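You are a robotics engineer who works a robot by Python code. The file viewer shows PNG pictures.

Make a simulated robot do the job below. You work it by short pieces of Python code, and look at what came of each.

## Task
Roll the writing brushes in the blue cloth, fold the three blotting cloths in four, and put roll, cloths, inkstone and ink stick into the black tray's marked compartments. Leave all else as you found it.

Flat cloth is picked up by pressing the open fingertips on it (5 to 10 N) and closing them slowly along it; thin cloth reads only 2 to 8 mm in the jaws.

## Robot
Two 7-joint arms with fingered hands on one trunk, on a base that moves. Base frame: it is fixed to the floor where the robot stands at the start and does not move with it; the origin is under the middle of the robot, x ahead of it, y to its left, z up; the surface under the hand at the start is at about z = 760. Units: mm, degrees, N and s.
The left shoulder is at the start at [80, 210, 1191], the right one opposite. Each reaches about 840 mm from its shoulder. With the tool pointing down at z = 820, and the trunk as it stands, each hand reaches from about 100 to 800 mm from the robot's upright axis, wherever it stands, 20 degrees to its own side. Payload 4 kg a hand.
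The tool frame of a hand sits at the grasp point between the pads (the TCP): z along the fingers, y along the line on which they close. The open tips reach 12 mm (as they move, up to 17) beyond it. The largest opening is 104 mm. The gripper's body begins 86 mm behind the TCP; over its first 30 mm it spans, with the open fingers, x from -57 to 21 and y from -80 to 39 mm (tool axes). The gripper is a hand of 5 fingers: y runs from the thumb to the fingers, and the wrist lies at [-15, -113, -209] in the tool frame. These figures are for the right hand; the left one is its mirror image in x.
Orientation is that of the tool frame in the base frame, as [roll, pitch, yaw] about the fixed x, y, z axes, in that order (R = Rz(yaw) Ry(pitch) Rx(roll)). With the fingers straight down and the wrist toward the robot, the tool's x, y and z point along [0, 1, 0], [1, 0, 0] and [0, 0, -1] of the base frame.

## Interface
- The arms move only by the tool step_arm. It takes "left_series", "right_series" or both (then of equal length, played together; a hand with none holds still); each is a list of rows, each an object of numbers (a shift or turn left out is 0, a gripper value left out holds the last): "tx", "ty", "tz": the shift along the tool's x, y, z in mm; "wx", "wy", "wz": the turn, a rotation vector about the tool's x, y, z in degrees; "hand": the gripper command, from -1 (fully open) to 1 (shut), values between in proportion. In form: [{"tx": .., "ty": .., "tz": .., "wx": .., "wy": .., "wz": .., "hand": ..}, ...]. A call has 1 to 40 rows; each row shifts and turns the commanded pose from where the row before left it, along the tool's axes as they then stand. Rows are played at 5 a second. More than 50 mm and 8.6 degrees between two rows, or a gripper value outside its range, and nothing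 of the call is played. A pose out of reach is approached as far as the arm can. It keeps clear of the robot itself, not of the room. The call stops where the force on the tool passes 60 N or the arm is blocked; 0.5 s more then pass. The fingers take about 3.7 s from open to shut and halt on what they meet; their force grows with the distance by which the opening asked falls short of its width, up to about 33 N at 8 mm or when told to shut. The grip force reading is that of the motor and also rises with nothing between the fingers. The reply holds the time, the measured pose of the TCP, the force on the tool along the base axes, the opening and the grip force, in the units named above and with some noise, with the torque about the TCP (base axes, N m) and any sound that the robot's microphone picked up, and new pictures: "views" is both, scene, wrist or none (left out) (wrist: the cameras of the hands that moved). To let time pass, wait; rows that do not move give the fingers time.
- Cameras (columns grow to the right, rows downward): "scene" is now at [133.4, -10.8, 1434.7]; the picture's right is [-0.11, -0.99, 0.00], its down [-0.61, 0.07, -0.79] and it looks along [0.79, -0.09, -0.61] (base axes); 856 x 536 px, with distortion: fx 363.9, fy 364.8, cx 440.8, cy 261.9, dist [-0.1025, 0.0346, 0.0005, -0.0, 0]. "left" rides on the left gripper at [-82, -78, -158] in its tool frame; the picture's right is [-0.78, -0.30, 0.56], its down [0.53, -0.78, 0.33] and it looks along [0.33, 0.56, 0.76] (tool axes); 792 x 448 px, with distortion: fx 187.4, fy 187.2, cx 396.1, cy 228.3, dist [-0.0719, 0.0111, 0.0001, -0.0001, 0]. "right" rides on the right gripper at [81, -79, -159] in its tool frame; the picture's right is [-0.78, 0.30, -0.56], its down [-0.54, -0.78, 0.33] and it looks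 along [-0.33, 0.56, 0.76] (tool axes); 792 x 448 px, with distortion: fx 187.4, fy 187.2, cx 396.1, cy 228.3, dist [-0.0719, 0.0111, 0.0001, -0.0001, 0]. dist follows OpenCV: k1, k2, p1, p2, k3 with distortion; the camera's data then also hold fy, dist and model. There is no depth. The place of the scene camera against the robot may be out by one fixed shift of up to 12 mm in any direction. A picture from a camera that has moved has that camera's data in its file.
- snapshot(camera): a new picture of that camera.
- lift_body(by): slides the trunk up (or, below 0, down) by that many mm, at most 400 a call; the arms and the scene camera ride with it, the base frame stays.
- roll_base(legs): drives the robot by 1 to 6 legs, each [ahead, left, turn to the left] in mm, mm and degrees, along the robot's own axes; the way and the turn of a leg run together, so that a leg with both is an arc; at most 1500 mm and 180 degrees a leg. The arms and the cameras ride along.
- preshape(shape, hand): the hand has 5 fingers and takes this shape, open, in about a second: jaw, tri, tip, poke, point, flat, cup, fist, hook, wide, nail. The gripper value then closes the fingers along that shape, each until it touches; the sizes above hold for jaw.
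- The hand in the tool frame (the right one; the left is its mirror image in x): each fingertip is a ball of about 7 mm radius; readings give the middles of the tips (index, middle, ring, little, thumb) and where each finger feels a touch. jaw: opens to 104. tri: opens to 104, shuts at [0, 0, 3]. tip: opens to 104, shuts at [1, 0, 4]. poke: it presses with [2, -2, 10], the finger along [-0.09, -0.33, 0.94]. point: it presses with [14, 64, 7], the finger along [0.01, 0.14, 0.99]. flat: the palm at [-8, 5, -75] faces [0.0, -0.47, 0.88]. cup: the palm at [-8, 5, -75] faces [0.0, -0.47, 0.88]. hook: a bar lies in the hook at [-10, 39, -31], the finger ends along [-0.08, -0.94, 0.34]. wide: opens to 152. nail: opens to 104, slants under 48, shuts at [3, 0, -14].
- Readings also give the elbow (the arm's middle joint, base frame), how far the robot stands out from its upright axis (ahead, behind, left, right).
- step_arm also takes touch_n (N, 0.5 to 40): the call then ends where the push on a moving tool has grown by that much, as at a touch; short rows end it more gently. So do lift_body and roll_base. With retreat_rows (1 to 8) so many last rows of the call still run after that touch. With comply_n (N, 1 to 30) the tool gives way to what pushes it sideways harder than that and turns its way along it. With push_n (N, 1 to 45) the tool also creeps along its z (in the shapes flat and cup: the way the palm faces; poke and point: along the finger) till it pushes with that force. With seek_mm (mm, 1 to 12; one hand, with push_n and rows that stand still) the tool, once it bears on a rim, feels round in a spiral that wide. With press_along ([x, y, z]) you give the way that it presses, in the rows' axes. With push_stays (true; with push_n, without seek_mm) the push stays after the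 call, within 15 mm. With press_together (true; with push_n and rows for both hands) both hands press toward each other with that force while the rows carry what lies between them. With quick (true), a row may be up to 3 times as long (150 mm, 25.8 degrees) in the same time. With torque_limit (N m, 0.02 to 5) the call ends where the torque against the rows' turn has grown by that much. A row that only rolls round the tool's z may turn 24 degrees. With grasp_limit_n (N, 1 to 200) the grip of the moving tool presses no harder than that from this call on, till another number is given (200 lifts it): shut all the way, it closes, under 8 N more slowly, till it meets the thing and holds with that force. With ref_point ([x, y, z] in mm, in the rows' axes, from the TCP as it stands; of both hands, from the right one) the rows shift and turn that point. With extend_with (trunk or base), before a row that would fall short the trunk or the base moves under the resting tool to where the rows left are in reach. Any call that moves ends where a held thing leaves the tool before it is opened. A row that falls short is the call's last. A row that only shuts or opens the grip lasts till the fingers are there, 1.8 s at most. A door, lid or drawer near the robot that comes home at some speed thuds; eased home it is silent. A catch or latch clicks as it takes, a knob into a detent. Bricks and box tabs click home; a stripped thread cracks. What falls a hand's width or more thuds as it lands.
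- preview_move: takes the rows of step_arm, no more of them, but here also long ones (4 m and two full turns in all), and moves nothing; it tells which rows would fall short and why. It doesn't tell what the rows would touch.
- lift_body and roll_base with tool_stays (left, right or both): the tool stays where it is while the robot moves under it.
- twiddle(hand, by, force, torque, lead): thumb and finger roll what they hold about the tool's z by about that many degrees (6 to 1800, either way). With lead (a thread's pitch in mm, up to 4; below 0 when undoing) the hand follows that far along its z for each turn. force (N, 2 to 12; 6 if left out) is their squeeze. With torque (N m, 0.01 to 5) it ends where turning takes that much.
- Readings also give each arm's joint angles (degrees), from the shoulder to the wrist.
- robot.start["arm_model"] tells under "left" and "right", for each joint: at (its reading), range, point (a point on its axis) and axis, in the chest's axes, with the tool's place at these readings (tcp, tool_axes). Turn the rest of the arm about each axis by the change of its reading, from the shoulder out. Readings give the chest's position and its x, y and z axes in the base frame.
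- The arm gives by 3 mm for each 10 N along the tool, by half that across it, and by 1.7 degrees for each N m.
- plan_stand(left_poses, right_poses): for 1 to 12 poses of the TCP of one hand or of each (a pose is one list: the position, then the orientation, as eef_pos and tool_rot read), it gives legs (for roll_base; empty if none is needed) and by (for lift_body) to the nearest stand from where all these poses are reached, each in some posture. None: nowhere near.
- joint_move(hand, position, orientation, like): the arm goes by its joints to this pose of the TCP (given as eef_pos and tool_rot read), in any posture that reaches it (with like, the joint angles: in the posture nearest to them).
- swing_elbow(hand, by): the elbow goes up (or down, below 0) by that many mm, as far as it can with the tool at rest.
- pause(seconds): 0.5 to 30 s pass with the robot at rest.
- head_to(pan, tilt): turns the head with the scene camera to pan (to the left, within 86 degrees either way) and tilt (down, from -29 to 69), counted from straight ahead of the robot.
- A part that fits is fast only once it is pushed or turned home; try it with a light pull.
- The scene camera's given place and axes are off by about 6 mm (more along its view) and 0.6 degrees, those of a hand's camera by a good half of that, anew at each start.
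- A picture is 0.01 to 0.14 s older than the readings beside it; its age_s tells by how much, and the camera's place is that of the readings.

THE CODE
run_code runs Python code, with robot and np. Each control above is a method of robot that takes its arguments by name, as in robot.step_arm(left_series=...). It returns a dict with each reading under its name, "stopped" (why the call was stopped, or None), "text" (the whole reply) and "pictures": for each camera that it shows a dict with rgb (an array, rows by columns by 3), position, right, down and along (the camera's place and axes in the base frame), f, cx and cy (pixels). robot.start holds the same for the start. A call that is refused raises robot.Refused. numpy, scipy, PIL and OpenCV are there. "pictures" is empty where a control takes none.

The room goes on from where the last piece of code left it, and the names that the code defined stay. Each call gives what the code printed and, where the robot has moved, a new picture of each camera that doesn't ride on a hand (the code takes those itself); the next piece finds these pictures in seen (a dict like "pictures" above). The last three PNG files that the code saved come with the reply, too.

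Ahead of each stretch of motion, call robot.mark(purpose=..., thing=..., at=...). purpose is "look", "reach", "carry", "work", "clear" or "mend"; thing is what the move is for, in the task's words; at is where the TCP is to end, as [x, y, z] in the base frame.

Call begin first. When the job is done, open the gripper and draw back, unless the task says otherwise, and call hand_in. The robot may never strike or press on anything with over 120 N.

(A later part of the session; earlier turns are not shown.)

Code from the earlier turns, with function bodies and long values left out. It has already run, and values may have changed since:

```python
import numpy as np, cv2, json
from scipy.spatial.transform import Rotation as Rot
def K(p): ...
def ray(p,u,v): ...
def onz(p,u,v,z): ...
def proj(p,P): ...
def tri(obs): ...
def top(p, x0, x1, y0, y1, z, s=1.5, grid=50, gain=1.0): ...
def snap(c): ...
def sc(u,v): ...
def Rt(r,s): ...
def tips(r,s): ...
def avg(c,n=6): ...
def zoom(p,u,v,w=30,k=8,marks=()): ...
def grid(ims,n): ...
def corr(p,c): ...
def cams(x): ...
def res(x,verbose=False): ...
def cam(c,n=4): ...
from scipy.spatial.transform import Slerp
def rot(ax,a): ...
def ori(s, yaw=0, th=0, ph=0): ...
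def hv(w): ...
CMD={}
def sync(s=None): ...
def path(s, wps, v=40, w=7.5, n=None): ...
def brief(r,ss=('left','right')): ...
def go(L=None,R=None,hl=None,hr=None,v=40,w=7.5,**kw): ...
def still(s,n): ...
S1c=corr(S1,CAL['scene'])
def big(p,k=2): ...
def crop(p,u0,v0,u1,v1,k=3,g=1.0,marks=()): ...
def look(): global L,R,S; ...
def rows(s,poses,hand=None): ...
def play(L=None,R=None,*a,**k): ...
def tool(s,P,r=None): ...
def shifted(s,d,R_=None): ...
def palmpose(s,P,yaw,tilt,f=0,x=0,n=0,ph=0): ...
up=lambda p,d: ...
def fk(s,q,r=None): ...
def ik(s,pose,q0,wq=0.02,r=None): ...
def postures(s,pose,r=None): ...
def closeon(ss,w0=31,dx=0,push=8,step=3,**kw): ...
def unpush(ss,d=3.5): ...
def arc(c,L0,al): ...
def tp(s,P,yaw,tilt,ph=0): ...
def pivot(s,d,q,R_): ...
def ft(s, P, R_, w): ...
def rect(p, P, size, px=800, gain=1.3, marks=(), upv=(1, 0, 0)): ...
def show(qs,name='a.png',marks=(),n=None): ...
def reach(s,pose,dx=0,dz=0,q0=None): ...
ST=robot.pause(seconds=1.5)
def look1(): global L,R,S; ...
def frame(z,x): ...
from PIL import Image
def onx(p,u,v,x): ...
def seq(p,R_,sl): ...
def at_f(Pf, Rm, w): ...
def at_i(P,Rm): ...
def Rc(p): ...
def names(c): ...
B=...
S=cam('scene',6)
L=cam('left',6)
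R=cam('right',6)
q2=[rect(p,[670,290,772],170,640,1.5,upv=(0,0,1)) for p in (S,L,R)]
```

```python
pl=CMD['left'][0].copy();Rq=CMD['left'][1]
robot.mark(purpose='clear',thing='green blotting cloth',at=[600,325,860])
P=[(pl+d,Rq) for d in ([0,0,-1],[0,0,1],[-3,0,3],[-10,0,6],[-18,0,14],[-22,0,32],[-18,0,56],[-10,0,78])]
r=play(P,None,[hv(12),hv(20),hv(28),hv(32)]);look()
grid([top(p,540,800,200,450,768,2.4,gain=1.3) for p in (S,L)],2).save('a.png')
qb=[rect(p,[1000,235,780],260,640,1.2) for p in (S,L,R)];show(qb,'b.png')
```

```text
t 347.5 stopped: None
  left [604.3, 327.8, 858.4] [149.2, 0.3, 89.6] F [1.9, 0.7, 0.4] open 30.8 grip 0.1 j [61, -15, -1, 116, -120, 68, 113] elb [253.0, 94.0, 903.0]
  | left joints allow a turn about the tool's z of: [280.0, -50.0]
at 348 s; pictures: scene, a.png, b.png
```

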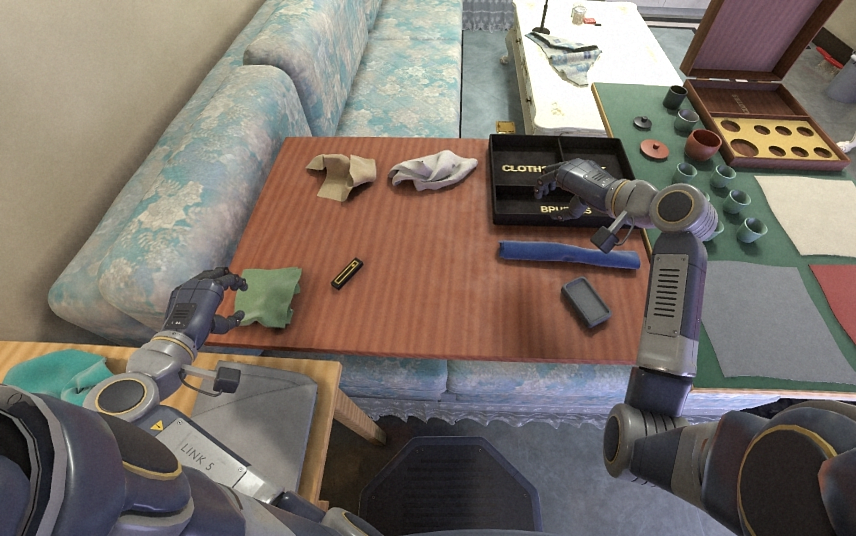

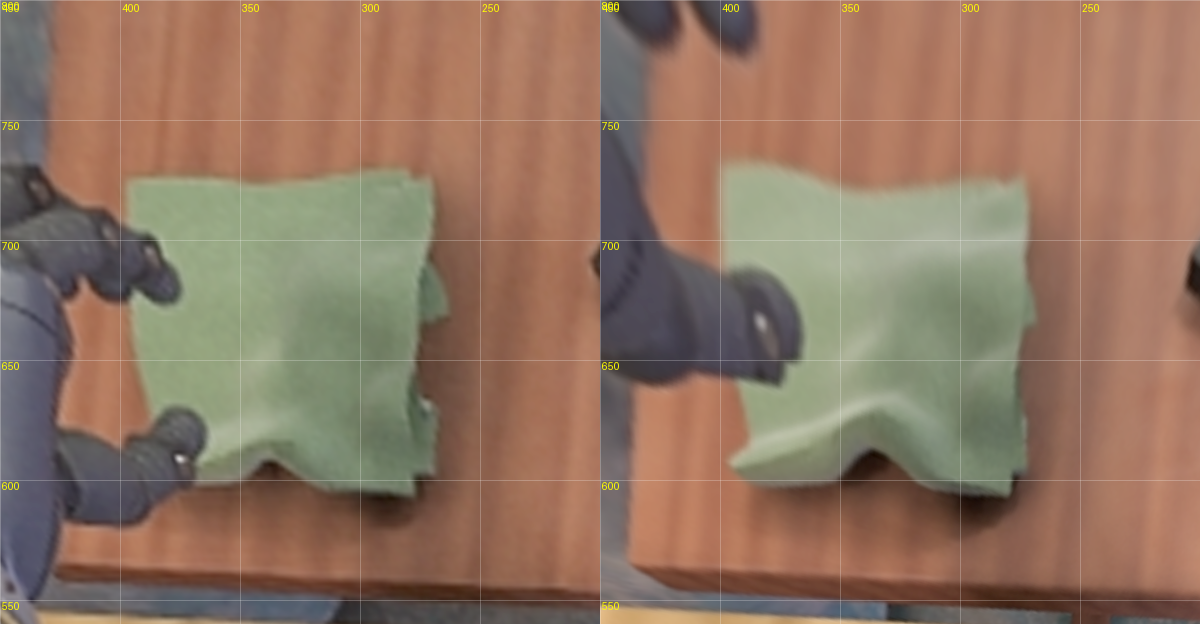

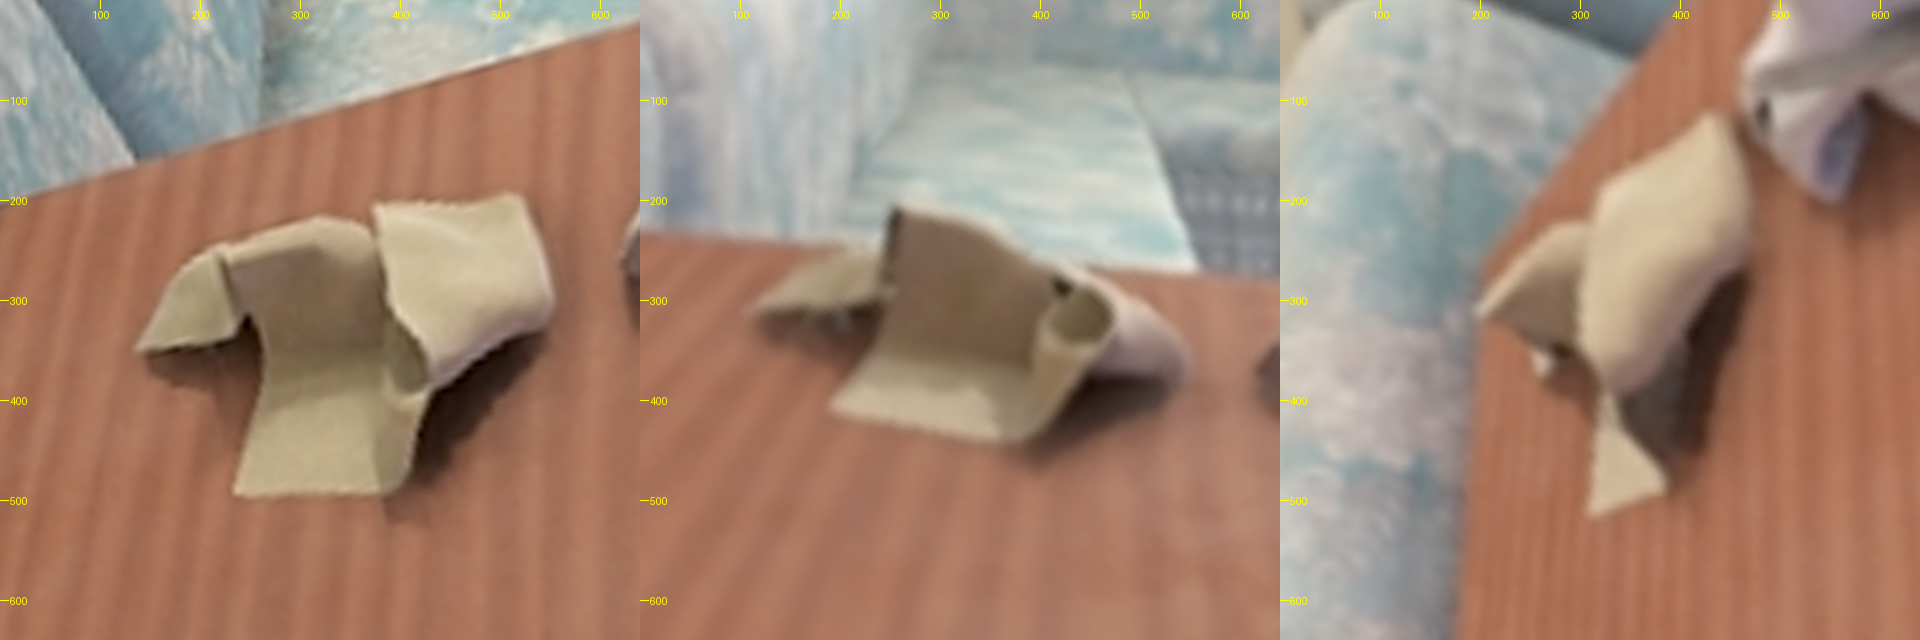

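```python
for nm,pts_ in dict(air=((137,352),(112,308),(197,315)),flat=((233,495),(188,408),(310,518))).items():
    print(nm,tri([(q,u,v) for q,(u,v) in zip(qb,pts_)]))
print('peak',tri([(qb[0],222,247),(qb[1],255,205)]))
print('c3',tri([(qb[0],375,205),(qb[1],415,280)]))
print('base',tri([(qb[0],240,335),(qb[1],240,300)]))
grid([top(p,880,1140,110,370,780,2.4,gain=1.2) for p in (S,R)],2).save('a.png')
show([rect(p,[1020,300,785],120,640,1.2) for p in (S,L,R)],'b.png')
```

```text
air (array([1037.03449714,  322.47463373,  778.92901667]), [15.6, 11.4, 26.4])
flat (array([936.11477818, 280.96530258, 762.08652454]), [1.3, 2.0, 0.8])
peak (array([1014.13525573,  262.4482244 ,  821.27976514]), [2.0, 2.0])
c3 (array([1039.02530555,  199.15976452,  791.79569086]), [6.1, 6.1])
base (array([997.1941304 , 267.38200973, 786.89934262]), [0.2, 0.2])
at 348 s; pictures: a.png, b.png
```

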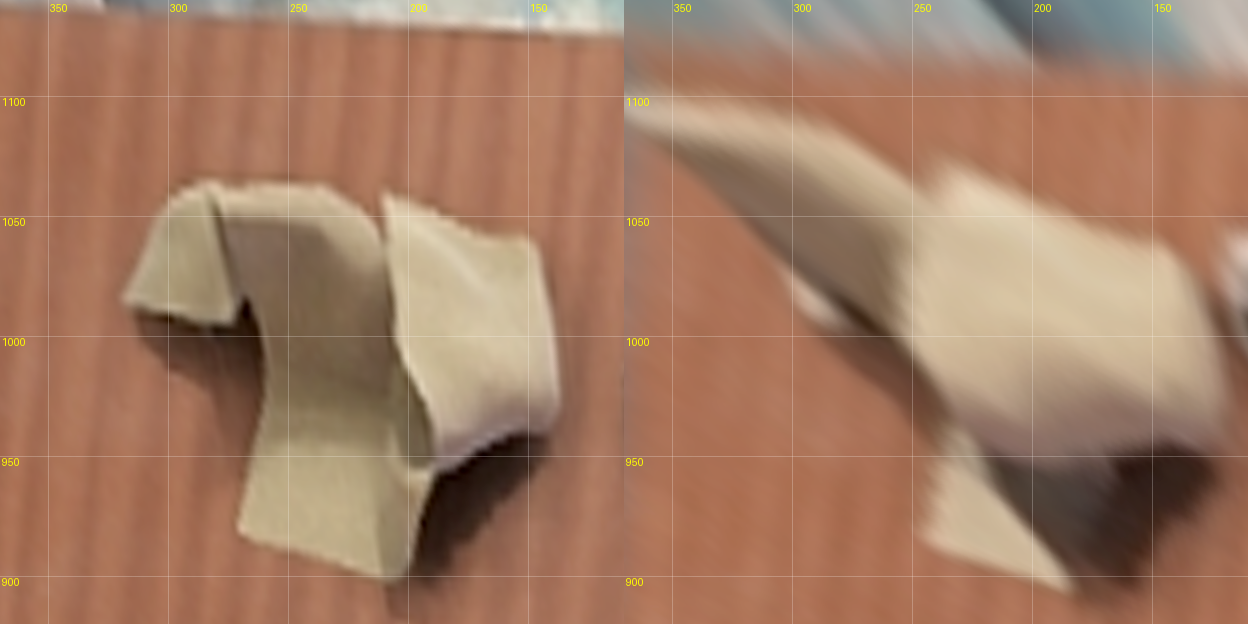

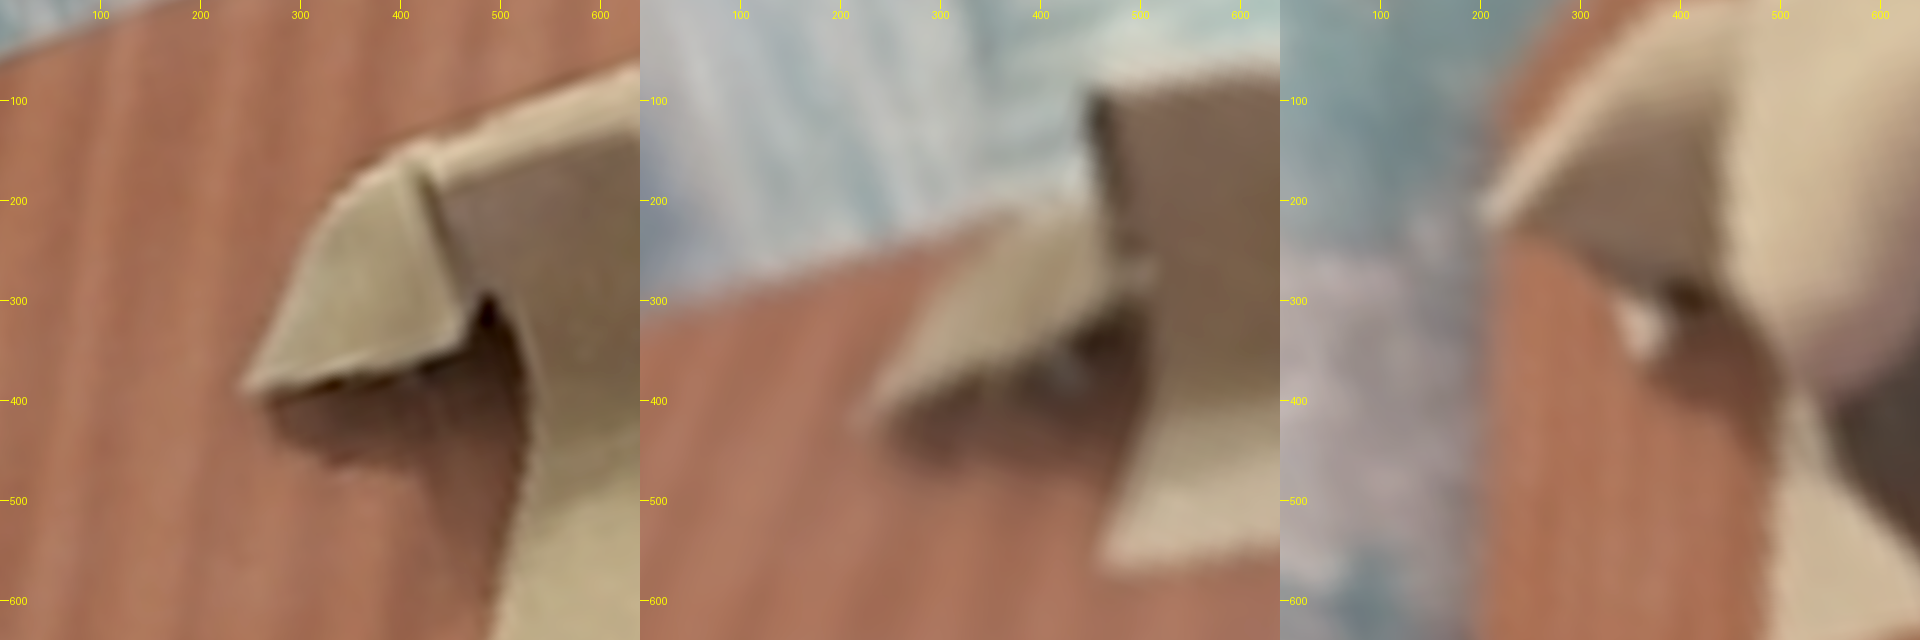

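```python
Rp=ori('left',-20,-0.8,1.5)
hd=np.array([np.cos(np.radians(-20)),np.sin(np.radians(-20)),0]);lf=np.array([-hd[1],hd[0],0])
C=np.array([936,281,0.]);Pp=C+hd*19-lf*21
print(Pp)
q0=np.array(ST['left_joint angles'])
for z in (775,860):
    print(reach('left',(Pp+[0,0,z],Rp),q0=np.array([45,60,-80,50,10,-50,50.])))
q1=np.array(reach('left',(Pp+[-20,0,860],Rp),q0=np.array([45,60,-80,50,10,-50,50.]))[0],float)
for t in np.linspace(0,1,9):
    o=fk('left',q0+(q1-q0)*t,ST);print(o[0].round(),o[1][:,2].round(2),o[2][3].round())
```

```text
[946.67173679 254.76807224   0.        ]
([16, 67, -35, 8, 63, -44, -47], np.float64(0.1), [556, 265, 1053])
([25, 68, -48, 28, 63, -55, -30], np.float64(0.0), [544, 306, 1063])
[602. 327. 859.] [ 0.51 -0.01 -0.86] [252.  93. 903.]
[696. 341. 941.] [ 0.82  0.04 -0.57] [273. 141. 890.]
[ 762.  362. 1004.] [ 0.94  0.09 -0.32] [301. 186. 886.]
[ 821.  387. 1025.] [ 0.95  0.16 -0.26] [334. 228. 892.]
[ 883.  397. 1001.] [ 0.9   0.2  -0.39] [372. 263. 907.]
[935. 382. 948.] [ 0.77  0.17 -0.62] [412. 292. 931.]
[958. 345. 891.] [ 0.54  0.09 -0.84] [452. 312. 964.]
[951. 300. 855.] [ 0.25  0.02 -0.97] [ 491.  323. 1003.]
[925. 254. 857.] [-0.   -0.03 -1.  ] [ 524.  326. 1049.]
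at 348 s; pictures: none, as the robot has not moved
```

```python
Image.fromarray(S1c['rgb']).save('a.png')
print(S1c['position'],S['position'])
Image.fromarray(L['rgb']).save('b.png')
```

```text
[ 108.20346169   11.84357997 1397.67016523] [ 328.81708061  -19.64888447 1393.47355861]
at 348 s; pictures: a.png, b.png
```

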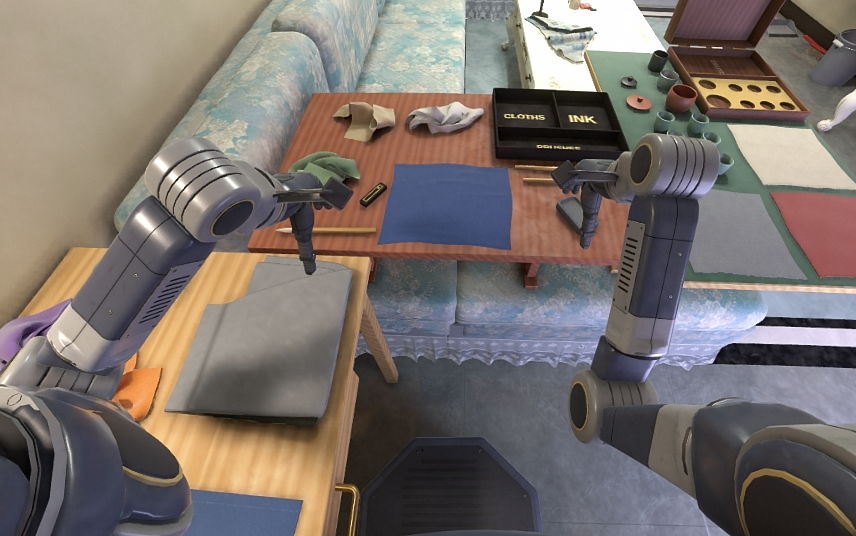

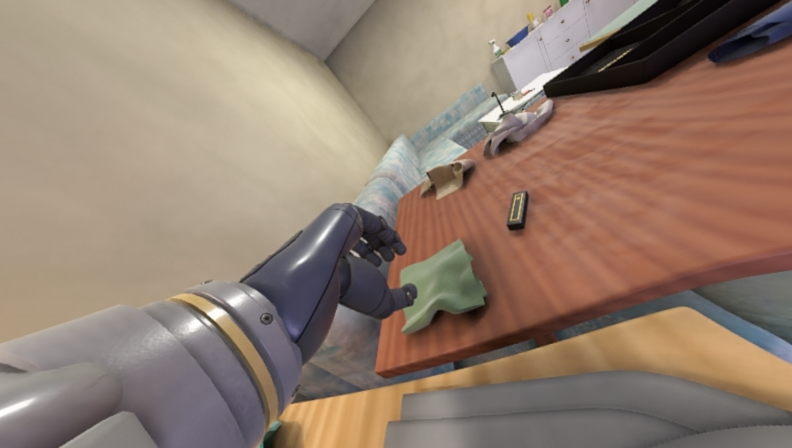

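```python
print(tri([(S1c,371,258),(S,341,362),(L,680,308)]))
for dz in (-40,-60,-80):
    print(dz,reach('left',(Pp+[0,0,772],Rp),dz=dz,q0=np.array([45,60,-80,50,10,-50,50.])),reach('left',(np.array([785,200,778.]),ori('left',0,-35,4)),dz=dz,q0=np.array([69,11,-85,85,-30,-18,47.])))
```

```text
(array([531.68011566, 161.28608849, 763.57624004]), [1.3, 1.6, 0.8])
-40 ([21, 66, -44, 20, 63, -49, -37], np.float64(0.1), [546, 288, 1012]) ([78, -1, -67, 93, 33, -26, -33], np.float64(0.1), [280, 170, 847])
-60 ([23, 67, -46, 24, 63, -52, -34], np.float64(0.1), [544, 296, 996]) ([86, 31, -104, 97, -12, -23, 48], np.float64(0.0), [293, 338, 872])
-80 ([24, 68, -47, 27, 63, -54, -31], np.float64(0.0), [544, 303, 981]) ([85, 33, -102, 100, -9, -26, 47], np.float64(0.0), [297, 347, 857])
at 348 s; pictures: none, as the robot has not moved
```

```python
def rpy(Rm): return Rot.from_matrix(Rm).as_euler('xyz',degrees=True).tolist()
Rp=ori('left',-15,-0.8,1.5)
hd=np.array([np.cos(np.radians(-15)),np.sin(np.radians(-15)),0]);lf=np.array([-hd[1],hd[0],0])
Pp=C+hd*17-lf*22
robot.mark(purpose='reach',thing='beige blotting cloth',at=[round(Pp[0]),round(Pp[1]),773])
r=robot.joint_move(hand='left',position=(Pp+[-18,3,865]).tolist(),orientation=rpy(Rp),like=[30,62,-60,40,45,-55,0]);ST=r;brief(r,['left'])
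r=robot.lift_body(by=-45);ST=r;sync();brief(r,['left','right']);look()
m=[Pp+hd*23+[0,0,762],Pp-hd*23+[0,0,762]]
grid([top(p,860,1080,160,360,762,2.8,gain=1.2) for p in (S,L)],2).save('a.png')
show([rect(p,[970,250,775],200,640,1.2) for p in (S,L,R)],'b.png',marks=m)
```

```text
t 352.5 stopped: None
  left [929.2, 258.1, 864.8] [179.1, 1.6, 75.0] F [0.6, 0.3, -0.1] open 30.8 grip 0.1 j [31, 64, -53, 42, 58, -56, -16] elb [520.0, 331.0, 1047.0]
t 353.7 stopped: None
  left [928.8, 257.9, 821.0] [179.1, 1.6, 75.0] F [0.8, -0.1, -0.4] open 30.8 grip 0.0 j [31, 64, -54, 43, 58, -56, -16] elb [520.0, 331.0, 1002.0]
  right [775.5, -214.4, 855.1] [155.0, -0.2, 125.0] F [1.3, 1.6, 1.0] open 29.4 grip 0.1 j [25, 19, -11, 97, 48, -71, -46] elb [369.0, -277.0, 852.0]
at 354 s; pictures: scene, a.png, b.png
```

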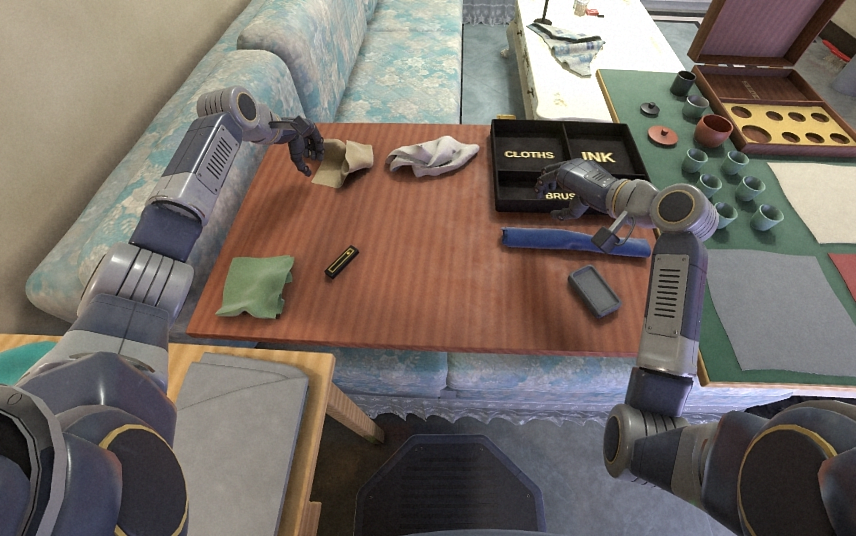

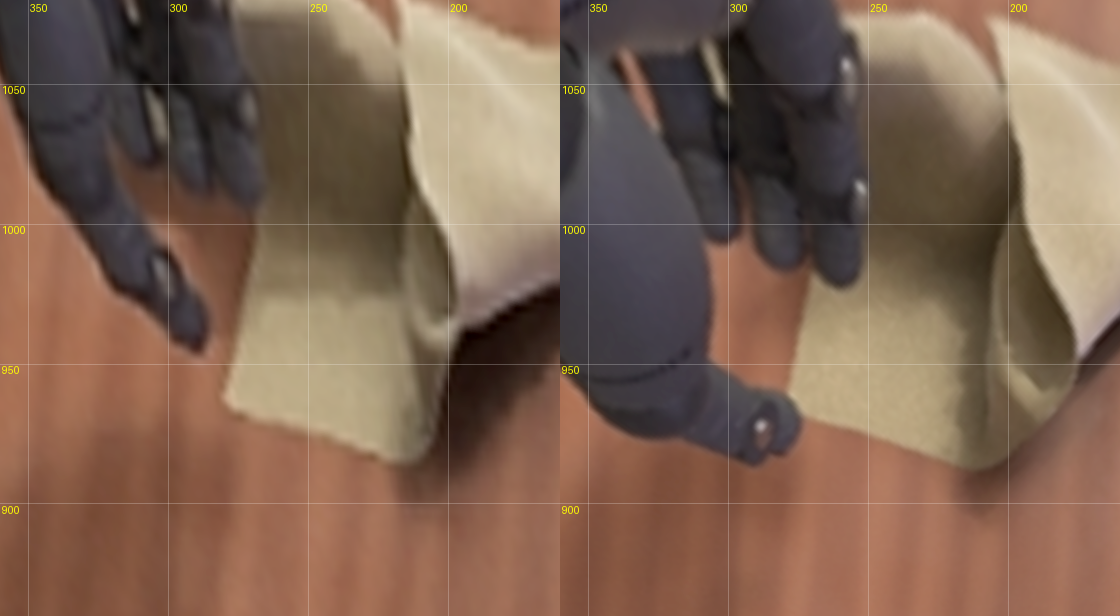

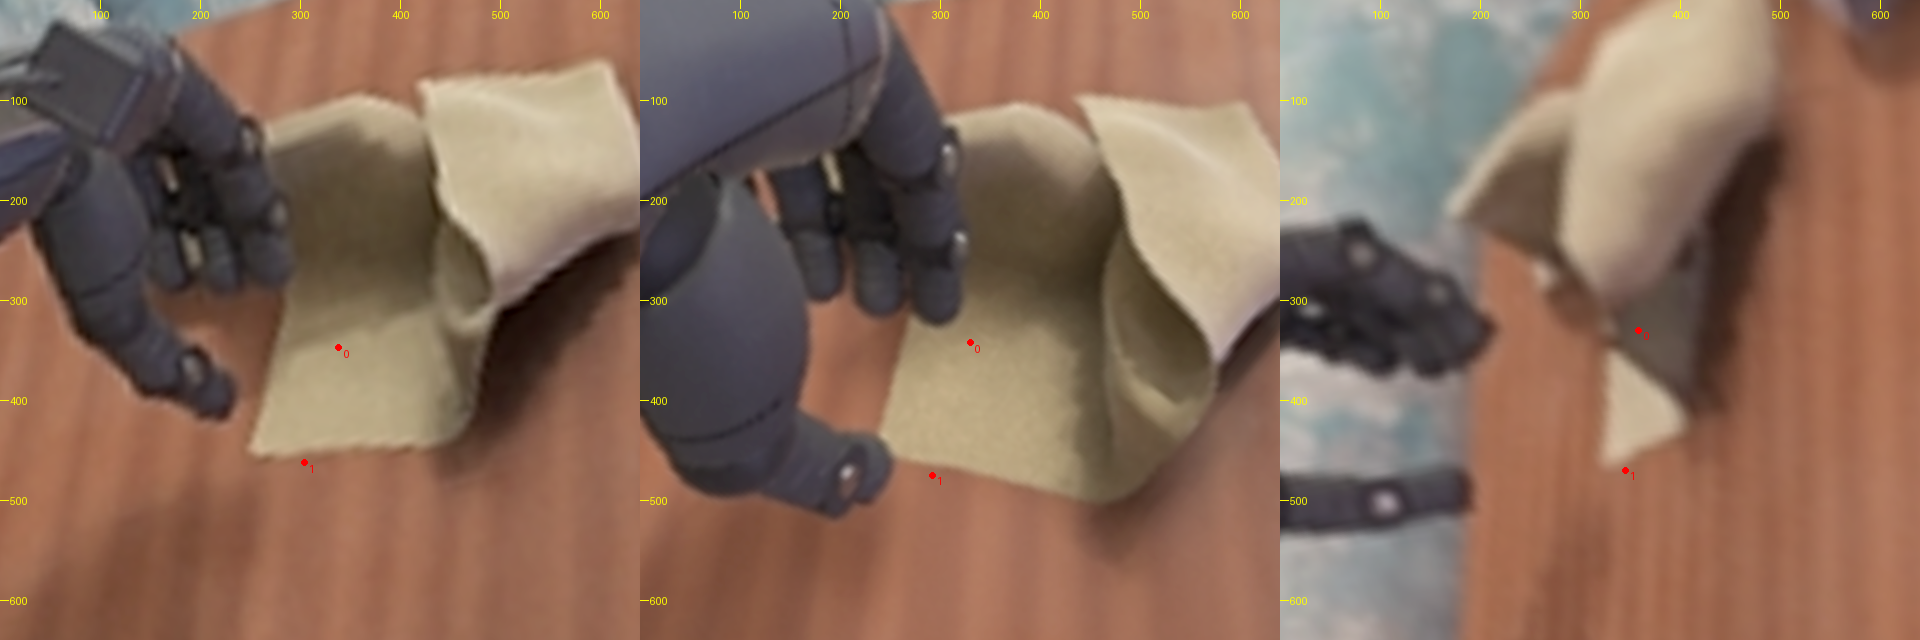

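```python
Pp=C+hd*19.5-lf*21
r=go([(Pp+[-5,1,792],Rp),(Pp+[0,0,776],Rp)],None,hv(30),v=16)
r=play(still('left',4),None,hv(30),push_n=9);unpush(['left']);print(np.round(tips(r,'left'),1))
r=closeon(['left'],29,push=9,step=3);look();print(np.round(tips(r,'left'),1))
show([rect(p,[950,250,775],130,640,1.3) for p in (S,L,R)],'b.png')
```

```text
t 355.0 stopped: None
  left [949.3, 256.4, 775.2] [179.4, 1.3, 74.9] F [0.6, 0.8, 1.0] open 29.6 grip 0.1 j [24, 65, -50, 27, 61, -48, -25] elb [540.0, 301.0, 1005.0]
  | left joints allow a turn about the tool's z of: [10.0, -70.0]
t 356.2 stopped: None
  left [949.8, 256.0, 772.7] [179.3, 1.2, 74.9] F [0.0, 1.6, 9.8] open 30.2 grip 0.0 j [23, 65, -50, 25, 62, -48, -26] elb [542.0, 298.0, 1006.0]
  | left_mean force: [0.56, 1.14, 5.97]
  | left_touch: [-, -, -, -, [-2.8, -26.8, 12.1]]
  | right_mean force: [1.25, 1.49, 0.98]
  | left joints allow a turn about the tool's z of: [10.0, -70.0]
[[969.5 244.1 768.8]
 [973.8 260.6 768.9]
 [979.2 275.9 772.8]
 [984.7 289.9 783.8]
 [927.4 262.1 768.9]]
t 360.0 stopped: None
  left [951.2, 254.8, 771.5] [178.7, 1.2, 74.9] F [0.2, 1.3, 10.7] open 8.2 grip 12.3 j [23, 65, -50, 25, 62, -47, -26] elb [541.0, 298.0, 1004.0]
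  | left_mean force: [1.06, 1.23, 8.5]
  | right_mean force: [0.71, 1.44, 1.07]
  | left joints allow a turn about the tool's z of: [10.0, -70.0]
[[958.8 246.5 768.6]
 [963.5 262.7 768.3]
 [965.3 279.1 771.9]
 [971.1 294.2 782.7]
 [946.4 255.  769.7]]
at 360 s; pictures: scene, b.png
```

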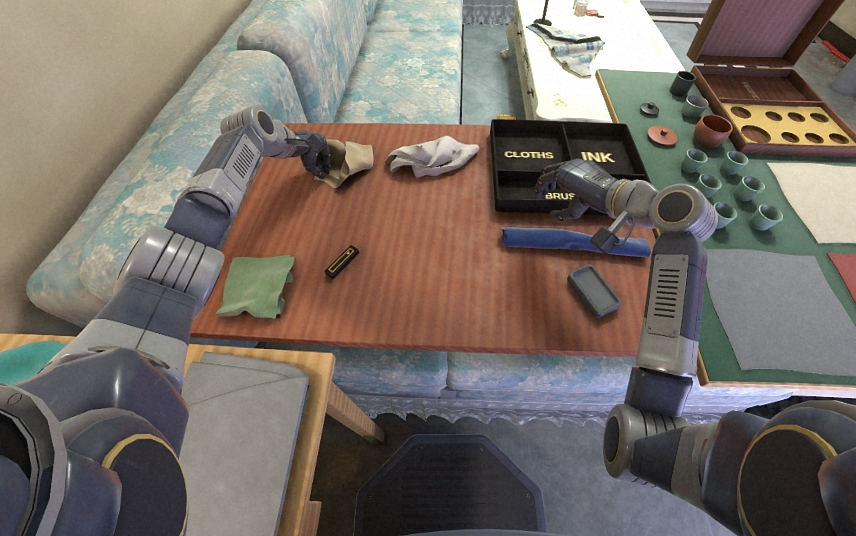

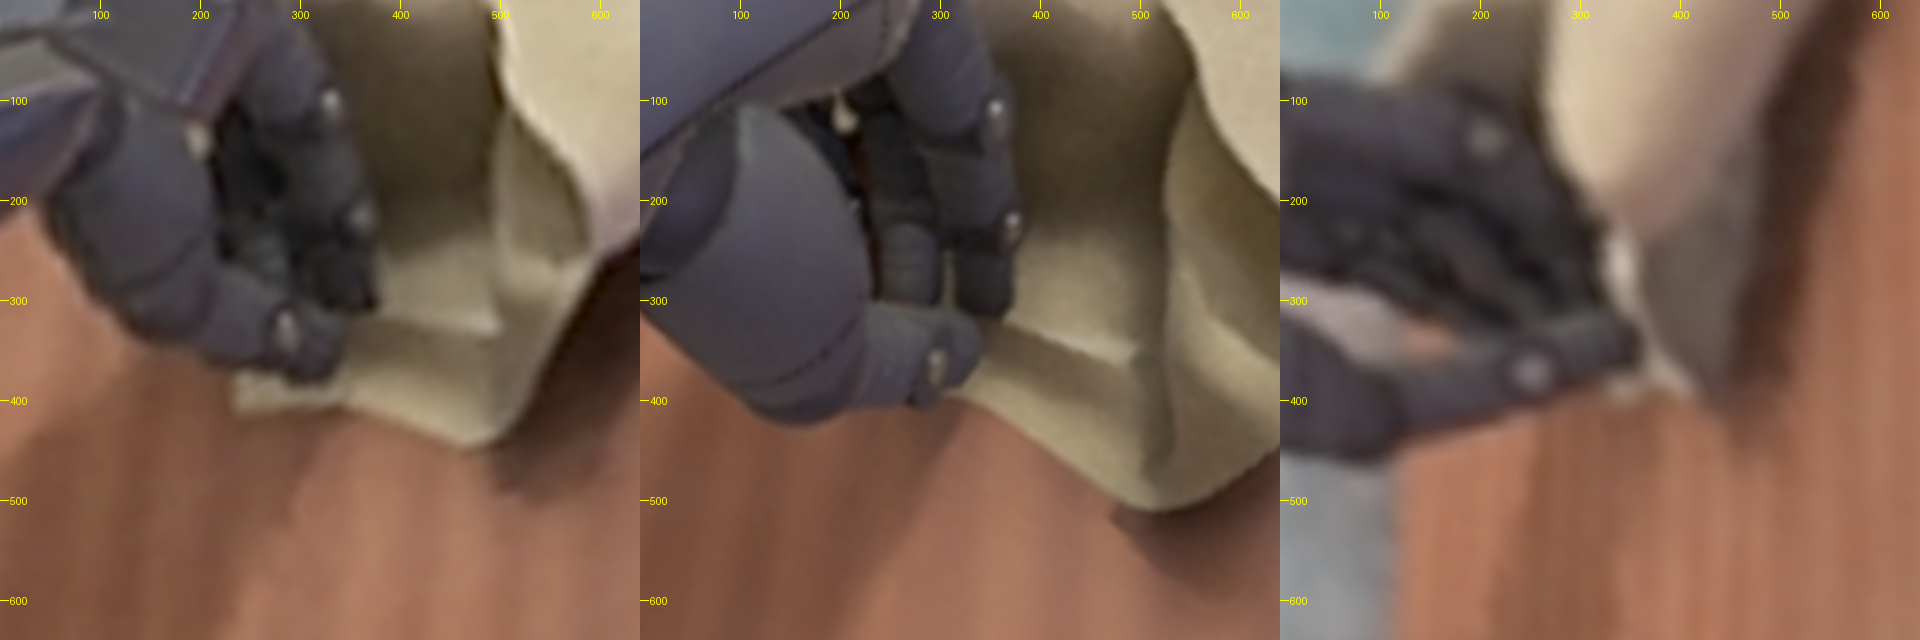

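```python
sync('left');p0=CMD['left'][0].copy()
robot.mark(purpose='work',thing='beige blotting cloth',at=[815,170,1115])
RA=ori('left',-18,-35,0)
W=[(p0+[-2,0,25],Rp),([935,240,900],ori('left',-15,-15,1)),([890,205,1040],ori('left',-17,-30,0)),([815,170,1115],RA)]
r=go(W,[([745,-150,915],ori('right',30,-45,10))],1,hv(40),v=32);robot.pause(seconds=0.5);look()
qs=[rect(S,[815,170,960],440,640,1.3),rect(L,[815,170,960],440,640,1.3,upv=(0,0,1)),rect(R,[815,170,960],440,640,1.3,upv=(0,0,1))];show(qs)
```

```text
t 363.9 stopped: None
  left [816.1, 171.6, 1110.3] [145.7, 0.2, 72.0] F [1.9, 0.3, 1.0] open 5.2 grip 11.5 j [48, 63, -44, 105, 48, -68, 13] elb [468.0, 381.0, 993.0]
  right [745.0, -149.7, 914.3] [134.7, -6.9, 127.0] F [1.7, 1.2, 3.4] open 38.0 grip 0.0 j [22, 6, -10, 107, 65, -58, -49] elb [313.0, -249.0, 841.0]
  | left joints allow a turn about the tool's z of: [180.0, -150.0]
  | right joints allow a turn about the tool's z of: [130.0, -200.0]
at 366 s; pictures: scene, a.png
```

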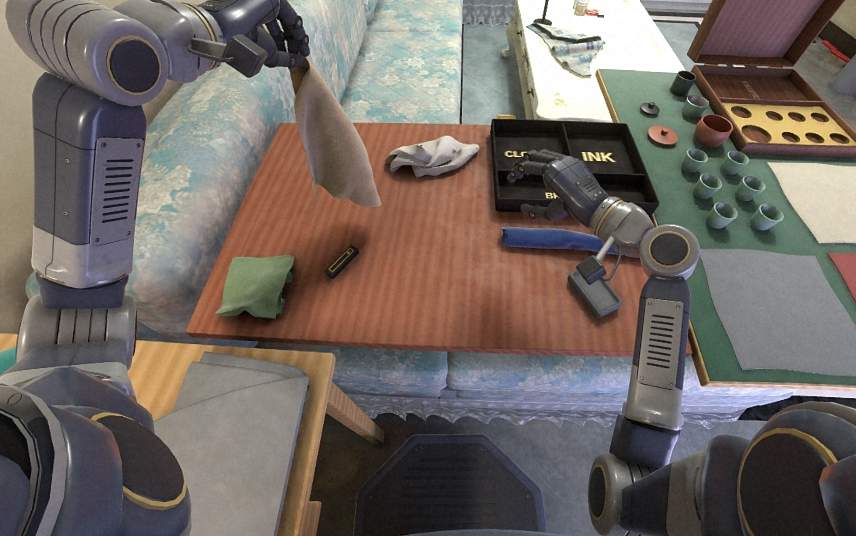

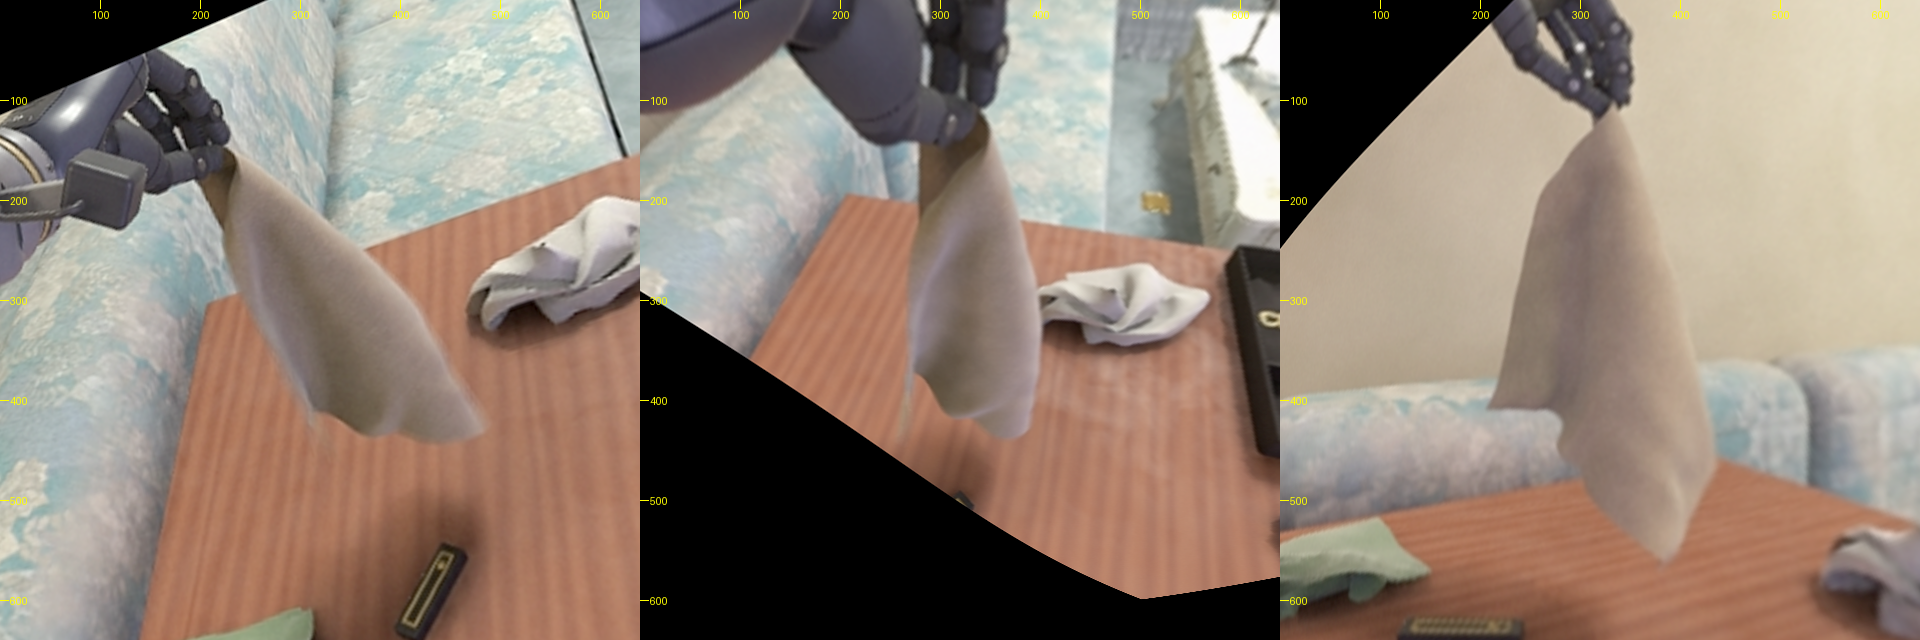

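```python
look1()
qs=[rect(p,[770,170,930],300,640,1.3,upv=(0,0,1)) for p in (S,L,R)];show(qs)
import time
S_=S;time.sleep(0.3);look1()
qs2=[rect(p,[770,170,930],300,640,1.3,upv=(0,0,1)) for p in (S,L,R)];show(qs2,'b.png')
```

```text
at 367 s; pictures: a.png, b.png
```

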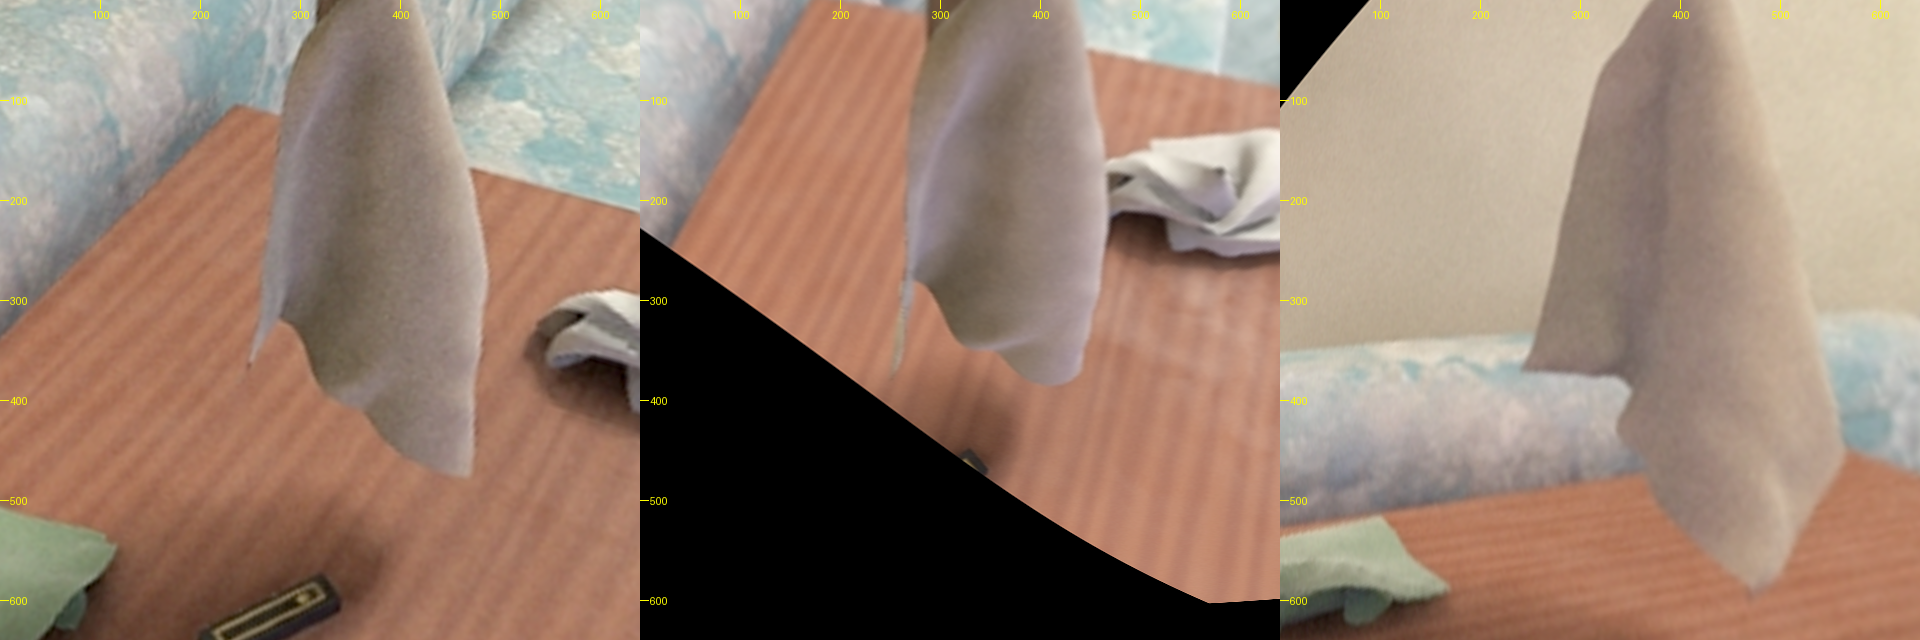

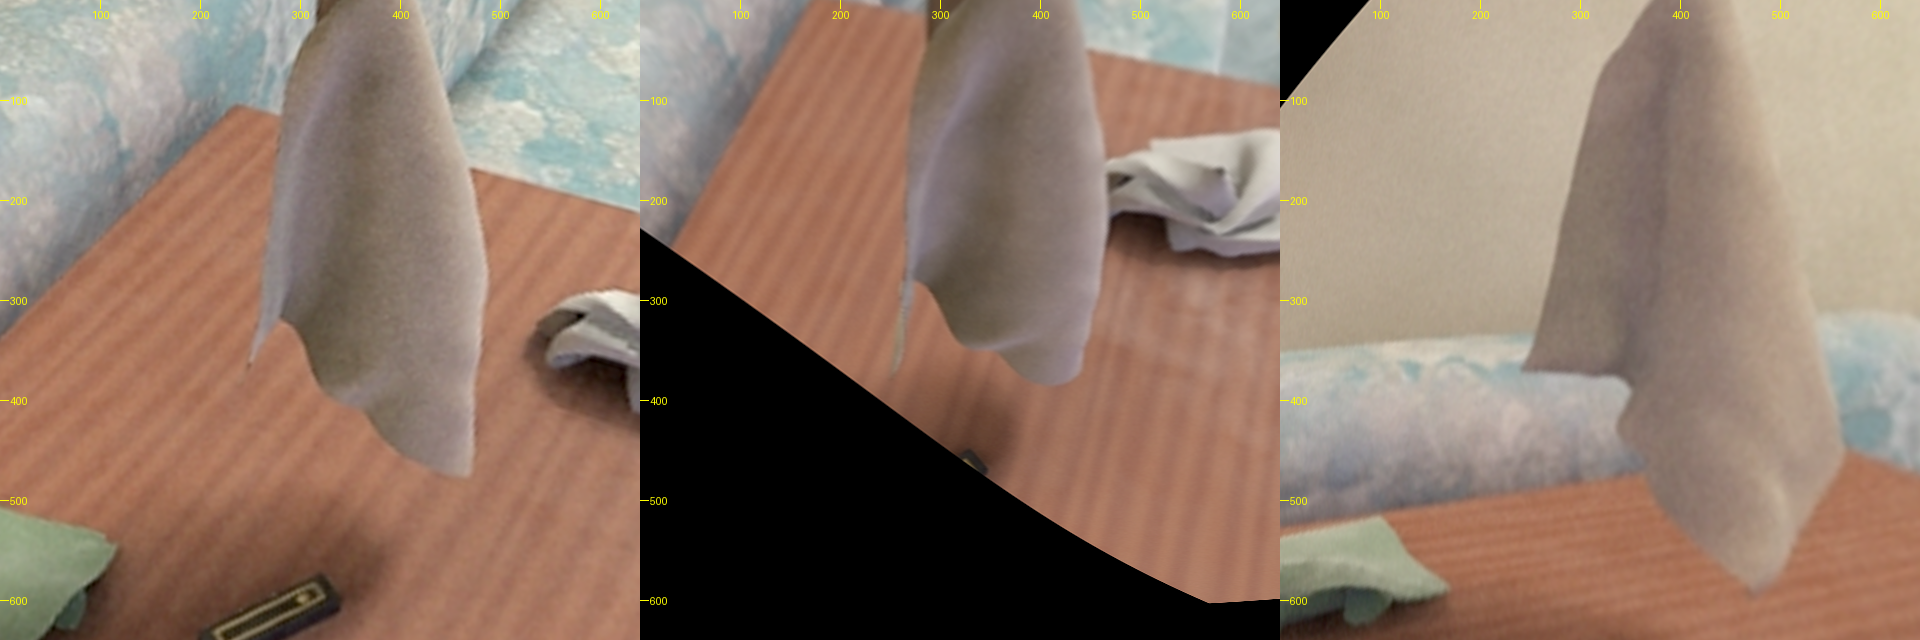

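```python
T_,er=tri([(qs2[0],244,382),(qs2[1],250,383),(qs2[2],241,371)]);print('tip',T_,er)
N_,er=tri([(qs2[0],283,318),(qs2[1],274,279),(qs2[2],345,379)]);print('notch',N_,er)
print('bottom',tri([(qs2[0],469,476),(qs2[1],430,380),(qs2[2],477,596)]))
print('edge',tri([(qs2[0],292,65),(qs2[1],274,90),(qs2[2],318,72)]))
print(np.linalg.norm(T_-np.array(ST['left_eef_pos'])))
show([rect(p,[815,170,1100],120,600,1.6,upv=(0,0,1)) for p in (S,L,R)])
```

```text
tip [741.60920172 197.52194554 903.74672803] [0.8, 1.1, 0.3]
notch [804.8294028  204.42776446 892.37595464] [1.2, 1.0, 0.4]
bottom (array([804.56558349, 100.42526967, 813.29652993]), [2.8, 6.9, 4.3])
edge (array([ 785.82318801,  190.65458634, 1050.19111357]), [2.4, 3.1, 5.4])
221.09970703668543
at 367 s; pictures: a.png
```

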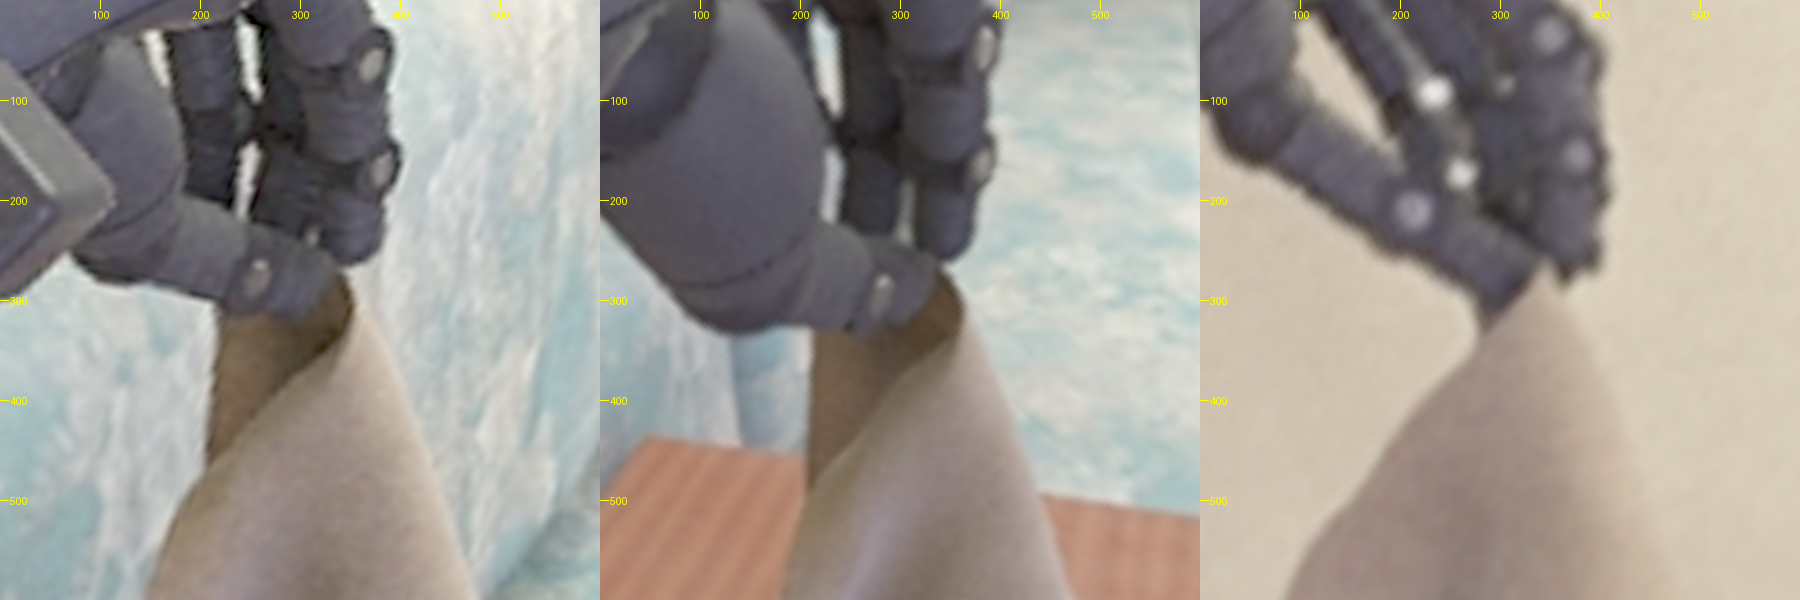

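```python
def side(h,dn):
    z=np.array([np.cos(np.radians(h))*np.cos(np.radians(dn)),np.sin(np.radians(h))*np.cos(np.radians(dn)),-np.sin(np.radians(dn))])
    y=np.array([np.sin(np.radians(h)),-np.cos(np.radians(h)),0]);return np.c_[np.cross(y,z),y,z]
RG=side(31,14);RA=ori('left',5,-35,0)
A=[([830,85,1120],RA)];B=[([715,-50,935],None),([706,52,945],RG)]
mid=Slerp([0,1],Rot.from_matrix(np.array([CMD['right'][1],RG])))(0.55).as_matrix();B[0]=(B[0][0],mid)
r=go(A,B,1,hv(44),v=25,prev=True)
if 'every row' in r['text']:
    robot.mark(purpose='reach',thing='beige blotting cloth',at=[706,52,945])
    r=go(A,B,1,hv(44),v=25);time.sleep(1.0);look1()
    qs2=[rect(p,[760,80,925],240,640,1.3,upv=(0,0,1)) for p in (S,L,R)];show(qs2,'b.png')
```

```text
every row is in reach
left fingertips at the last pose, as now bent (base frame): [[842.0, 81.0, 1117.0], [840.0, 98.0, 1117.0], [833.0, 114.0, 1118.0], [827.0, 129.0, 1129.0], [828.0, 85.0, 1111.0]]
right fingertips at the last pose, as now bent (base frame): [[725.0, 31.0, 948.0], [721.0, 29.0, 932.0], [715.0, 24.0, 917.0], [702.0, 16.0, 906.0], [694.0, 77.0, 943.0]]
t 371.9 stopped: None
  left [831.8, 86.3, 1115.3] [145.9, 0.2, 95.0] F [2.7, 1.3, -0.6] open 5.2 grip 11.9 j [23, 71, -53, 103, 11, -90, 48] elb [553.0, 304.0, 1033.0]
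  right [706.5, 52.6, 943.6] [179.6, -76.1, 31.2] F [2.2, 0.6, 1.9] open 42.8 grip 0.1 j [-28, 19, -39, 97, -62, -82, 148] elb [380.0, -214.0, 852.0]
  | left joints allow a turn about the tool's z of: [190.0, -60.0]
  | right joints allow a turn about the tool's z of: [220.0, -80.0]
at 373 s; pictures: scene, b.png
```

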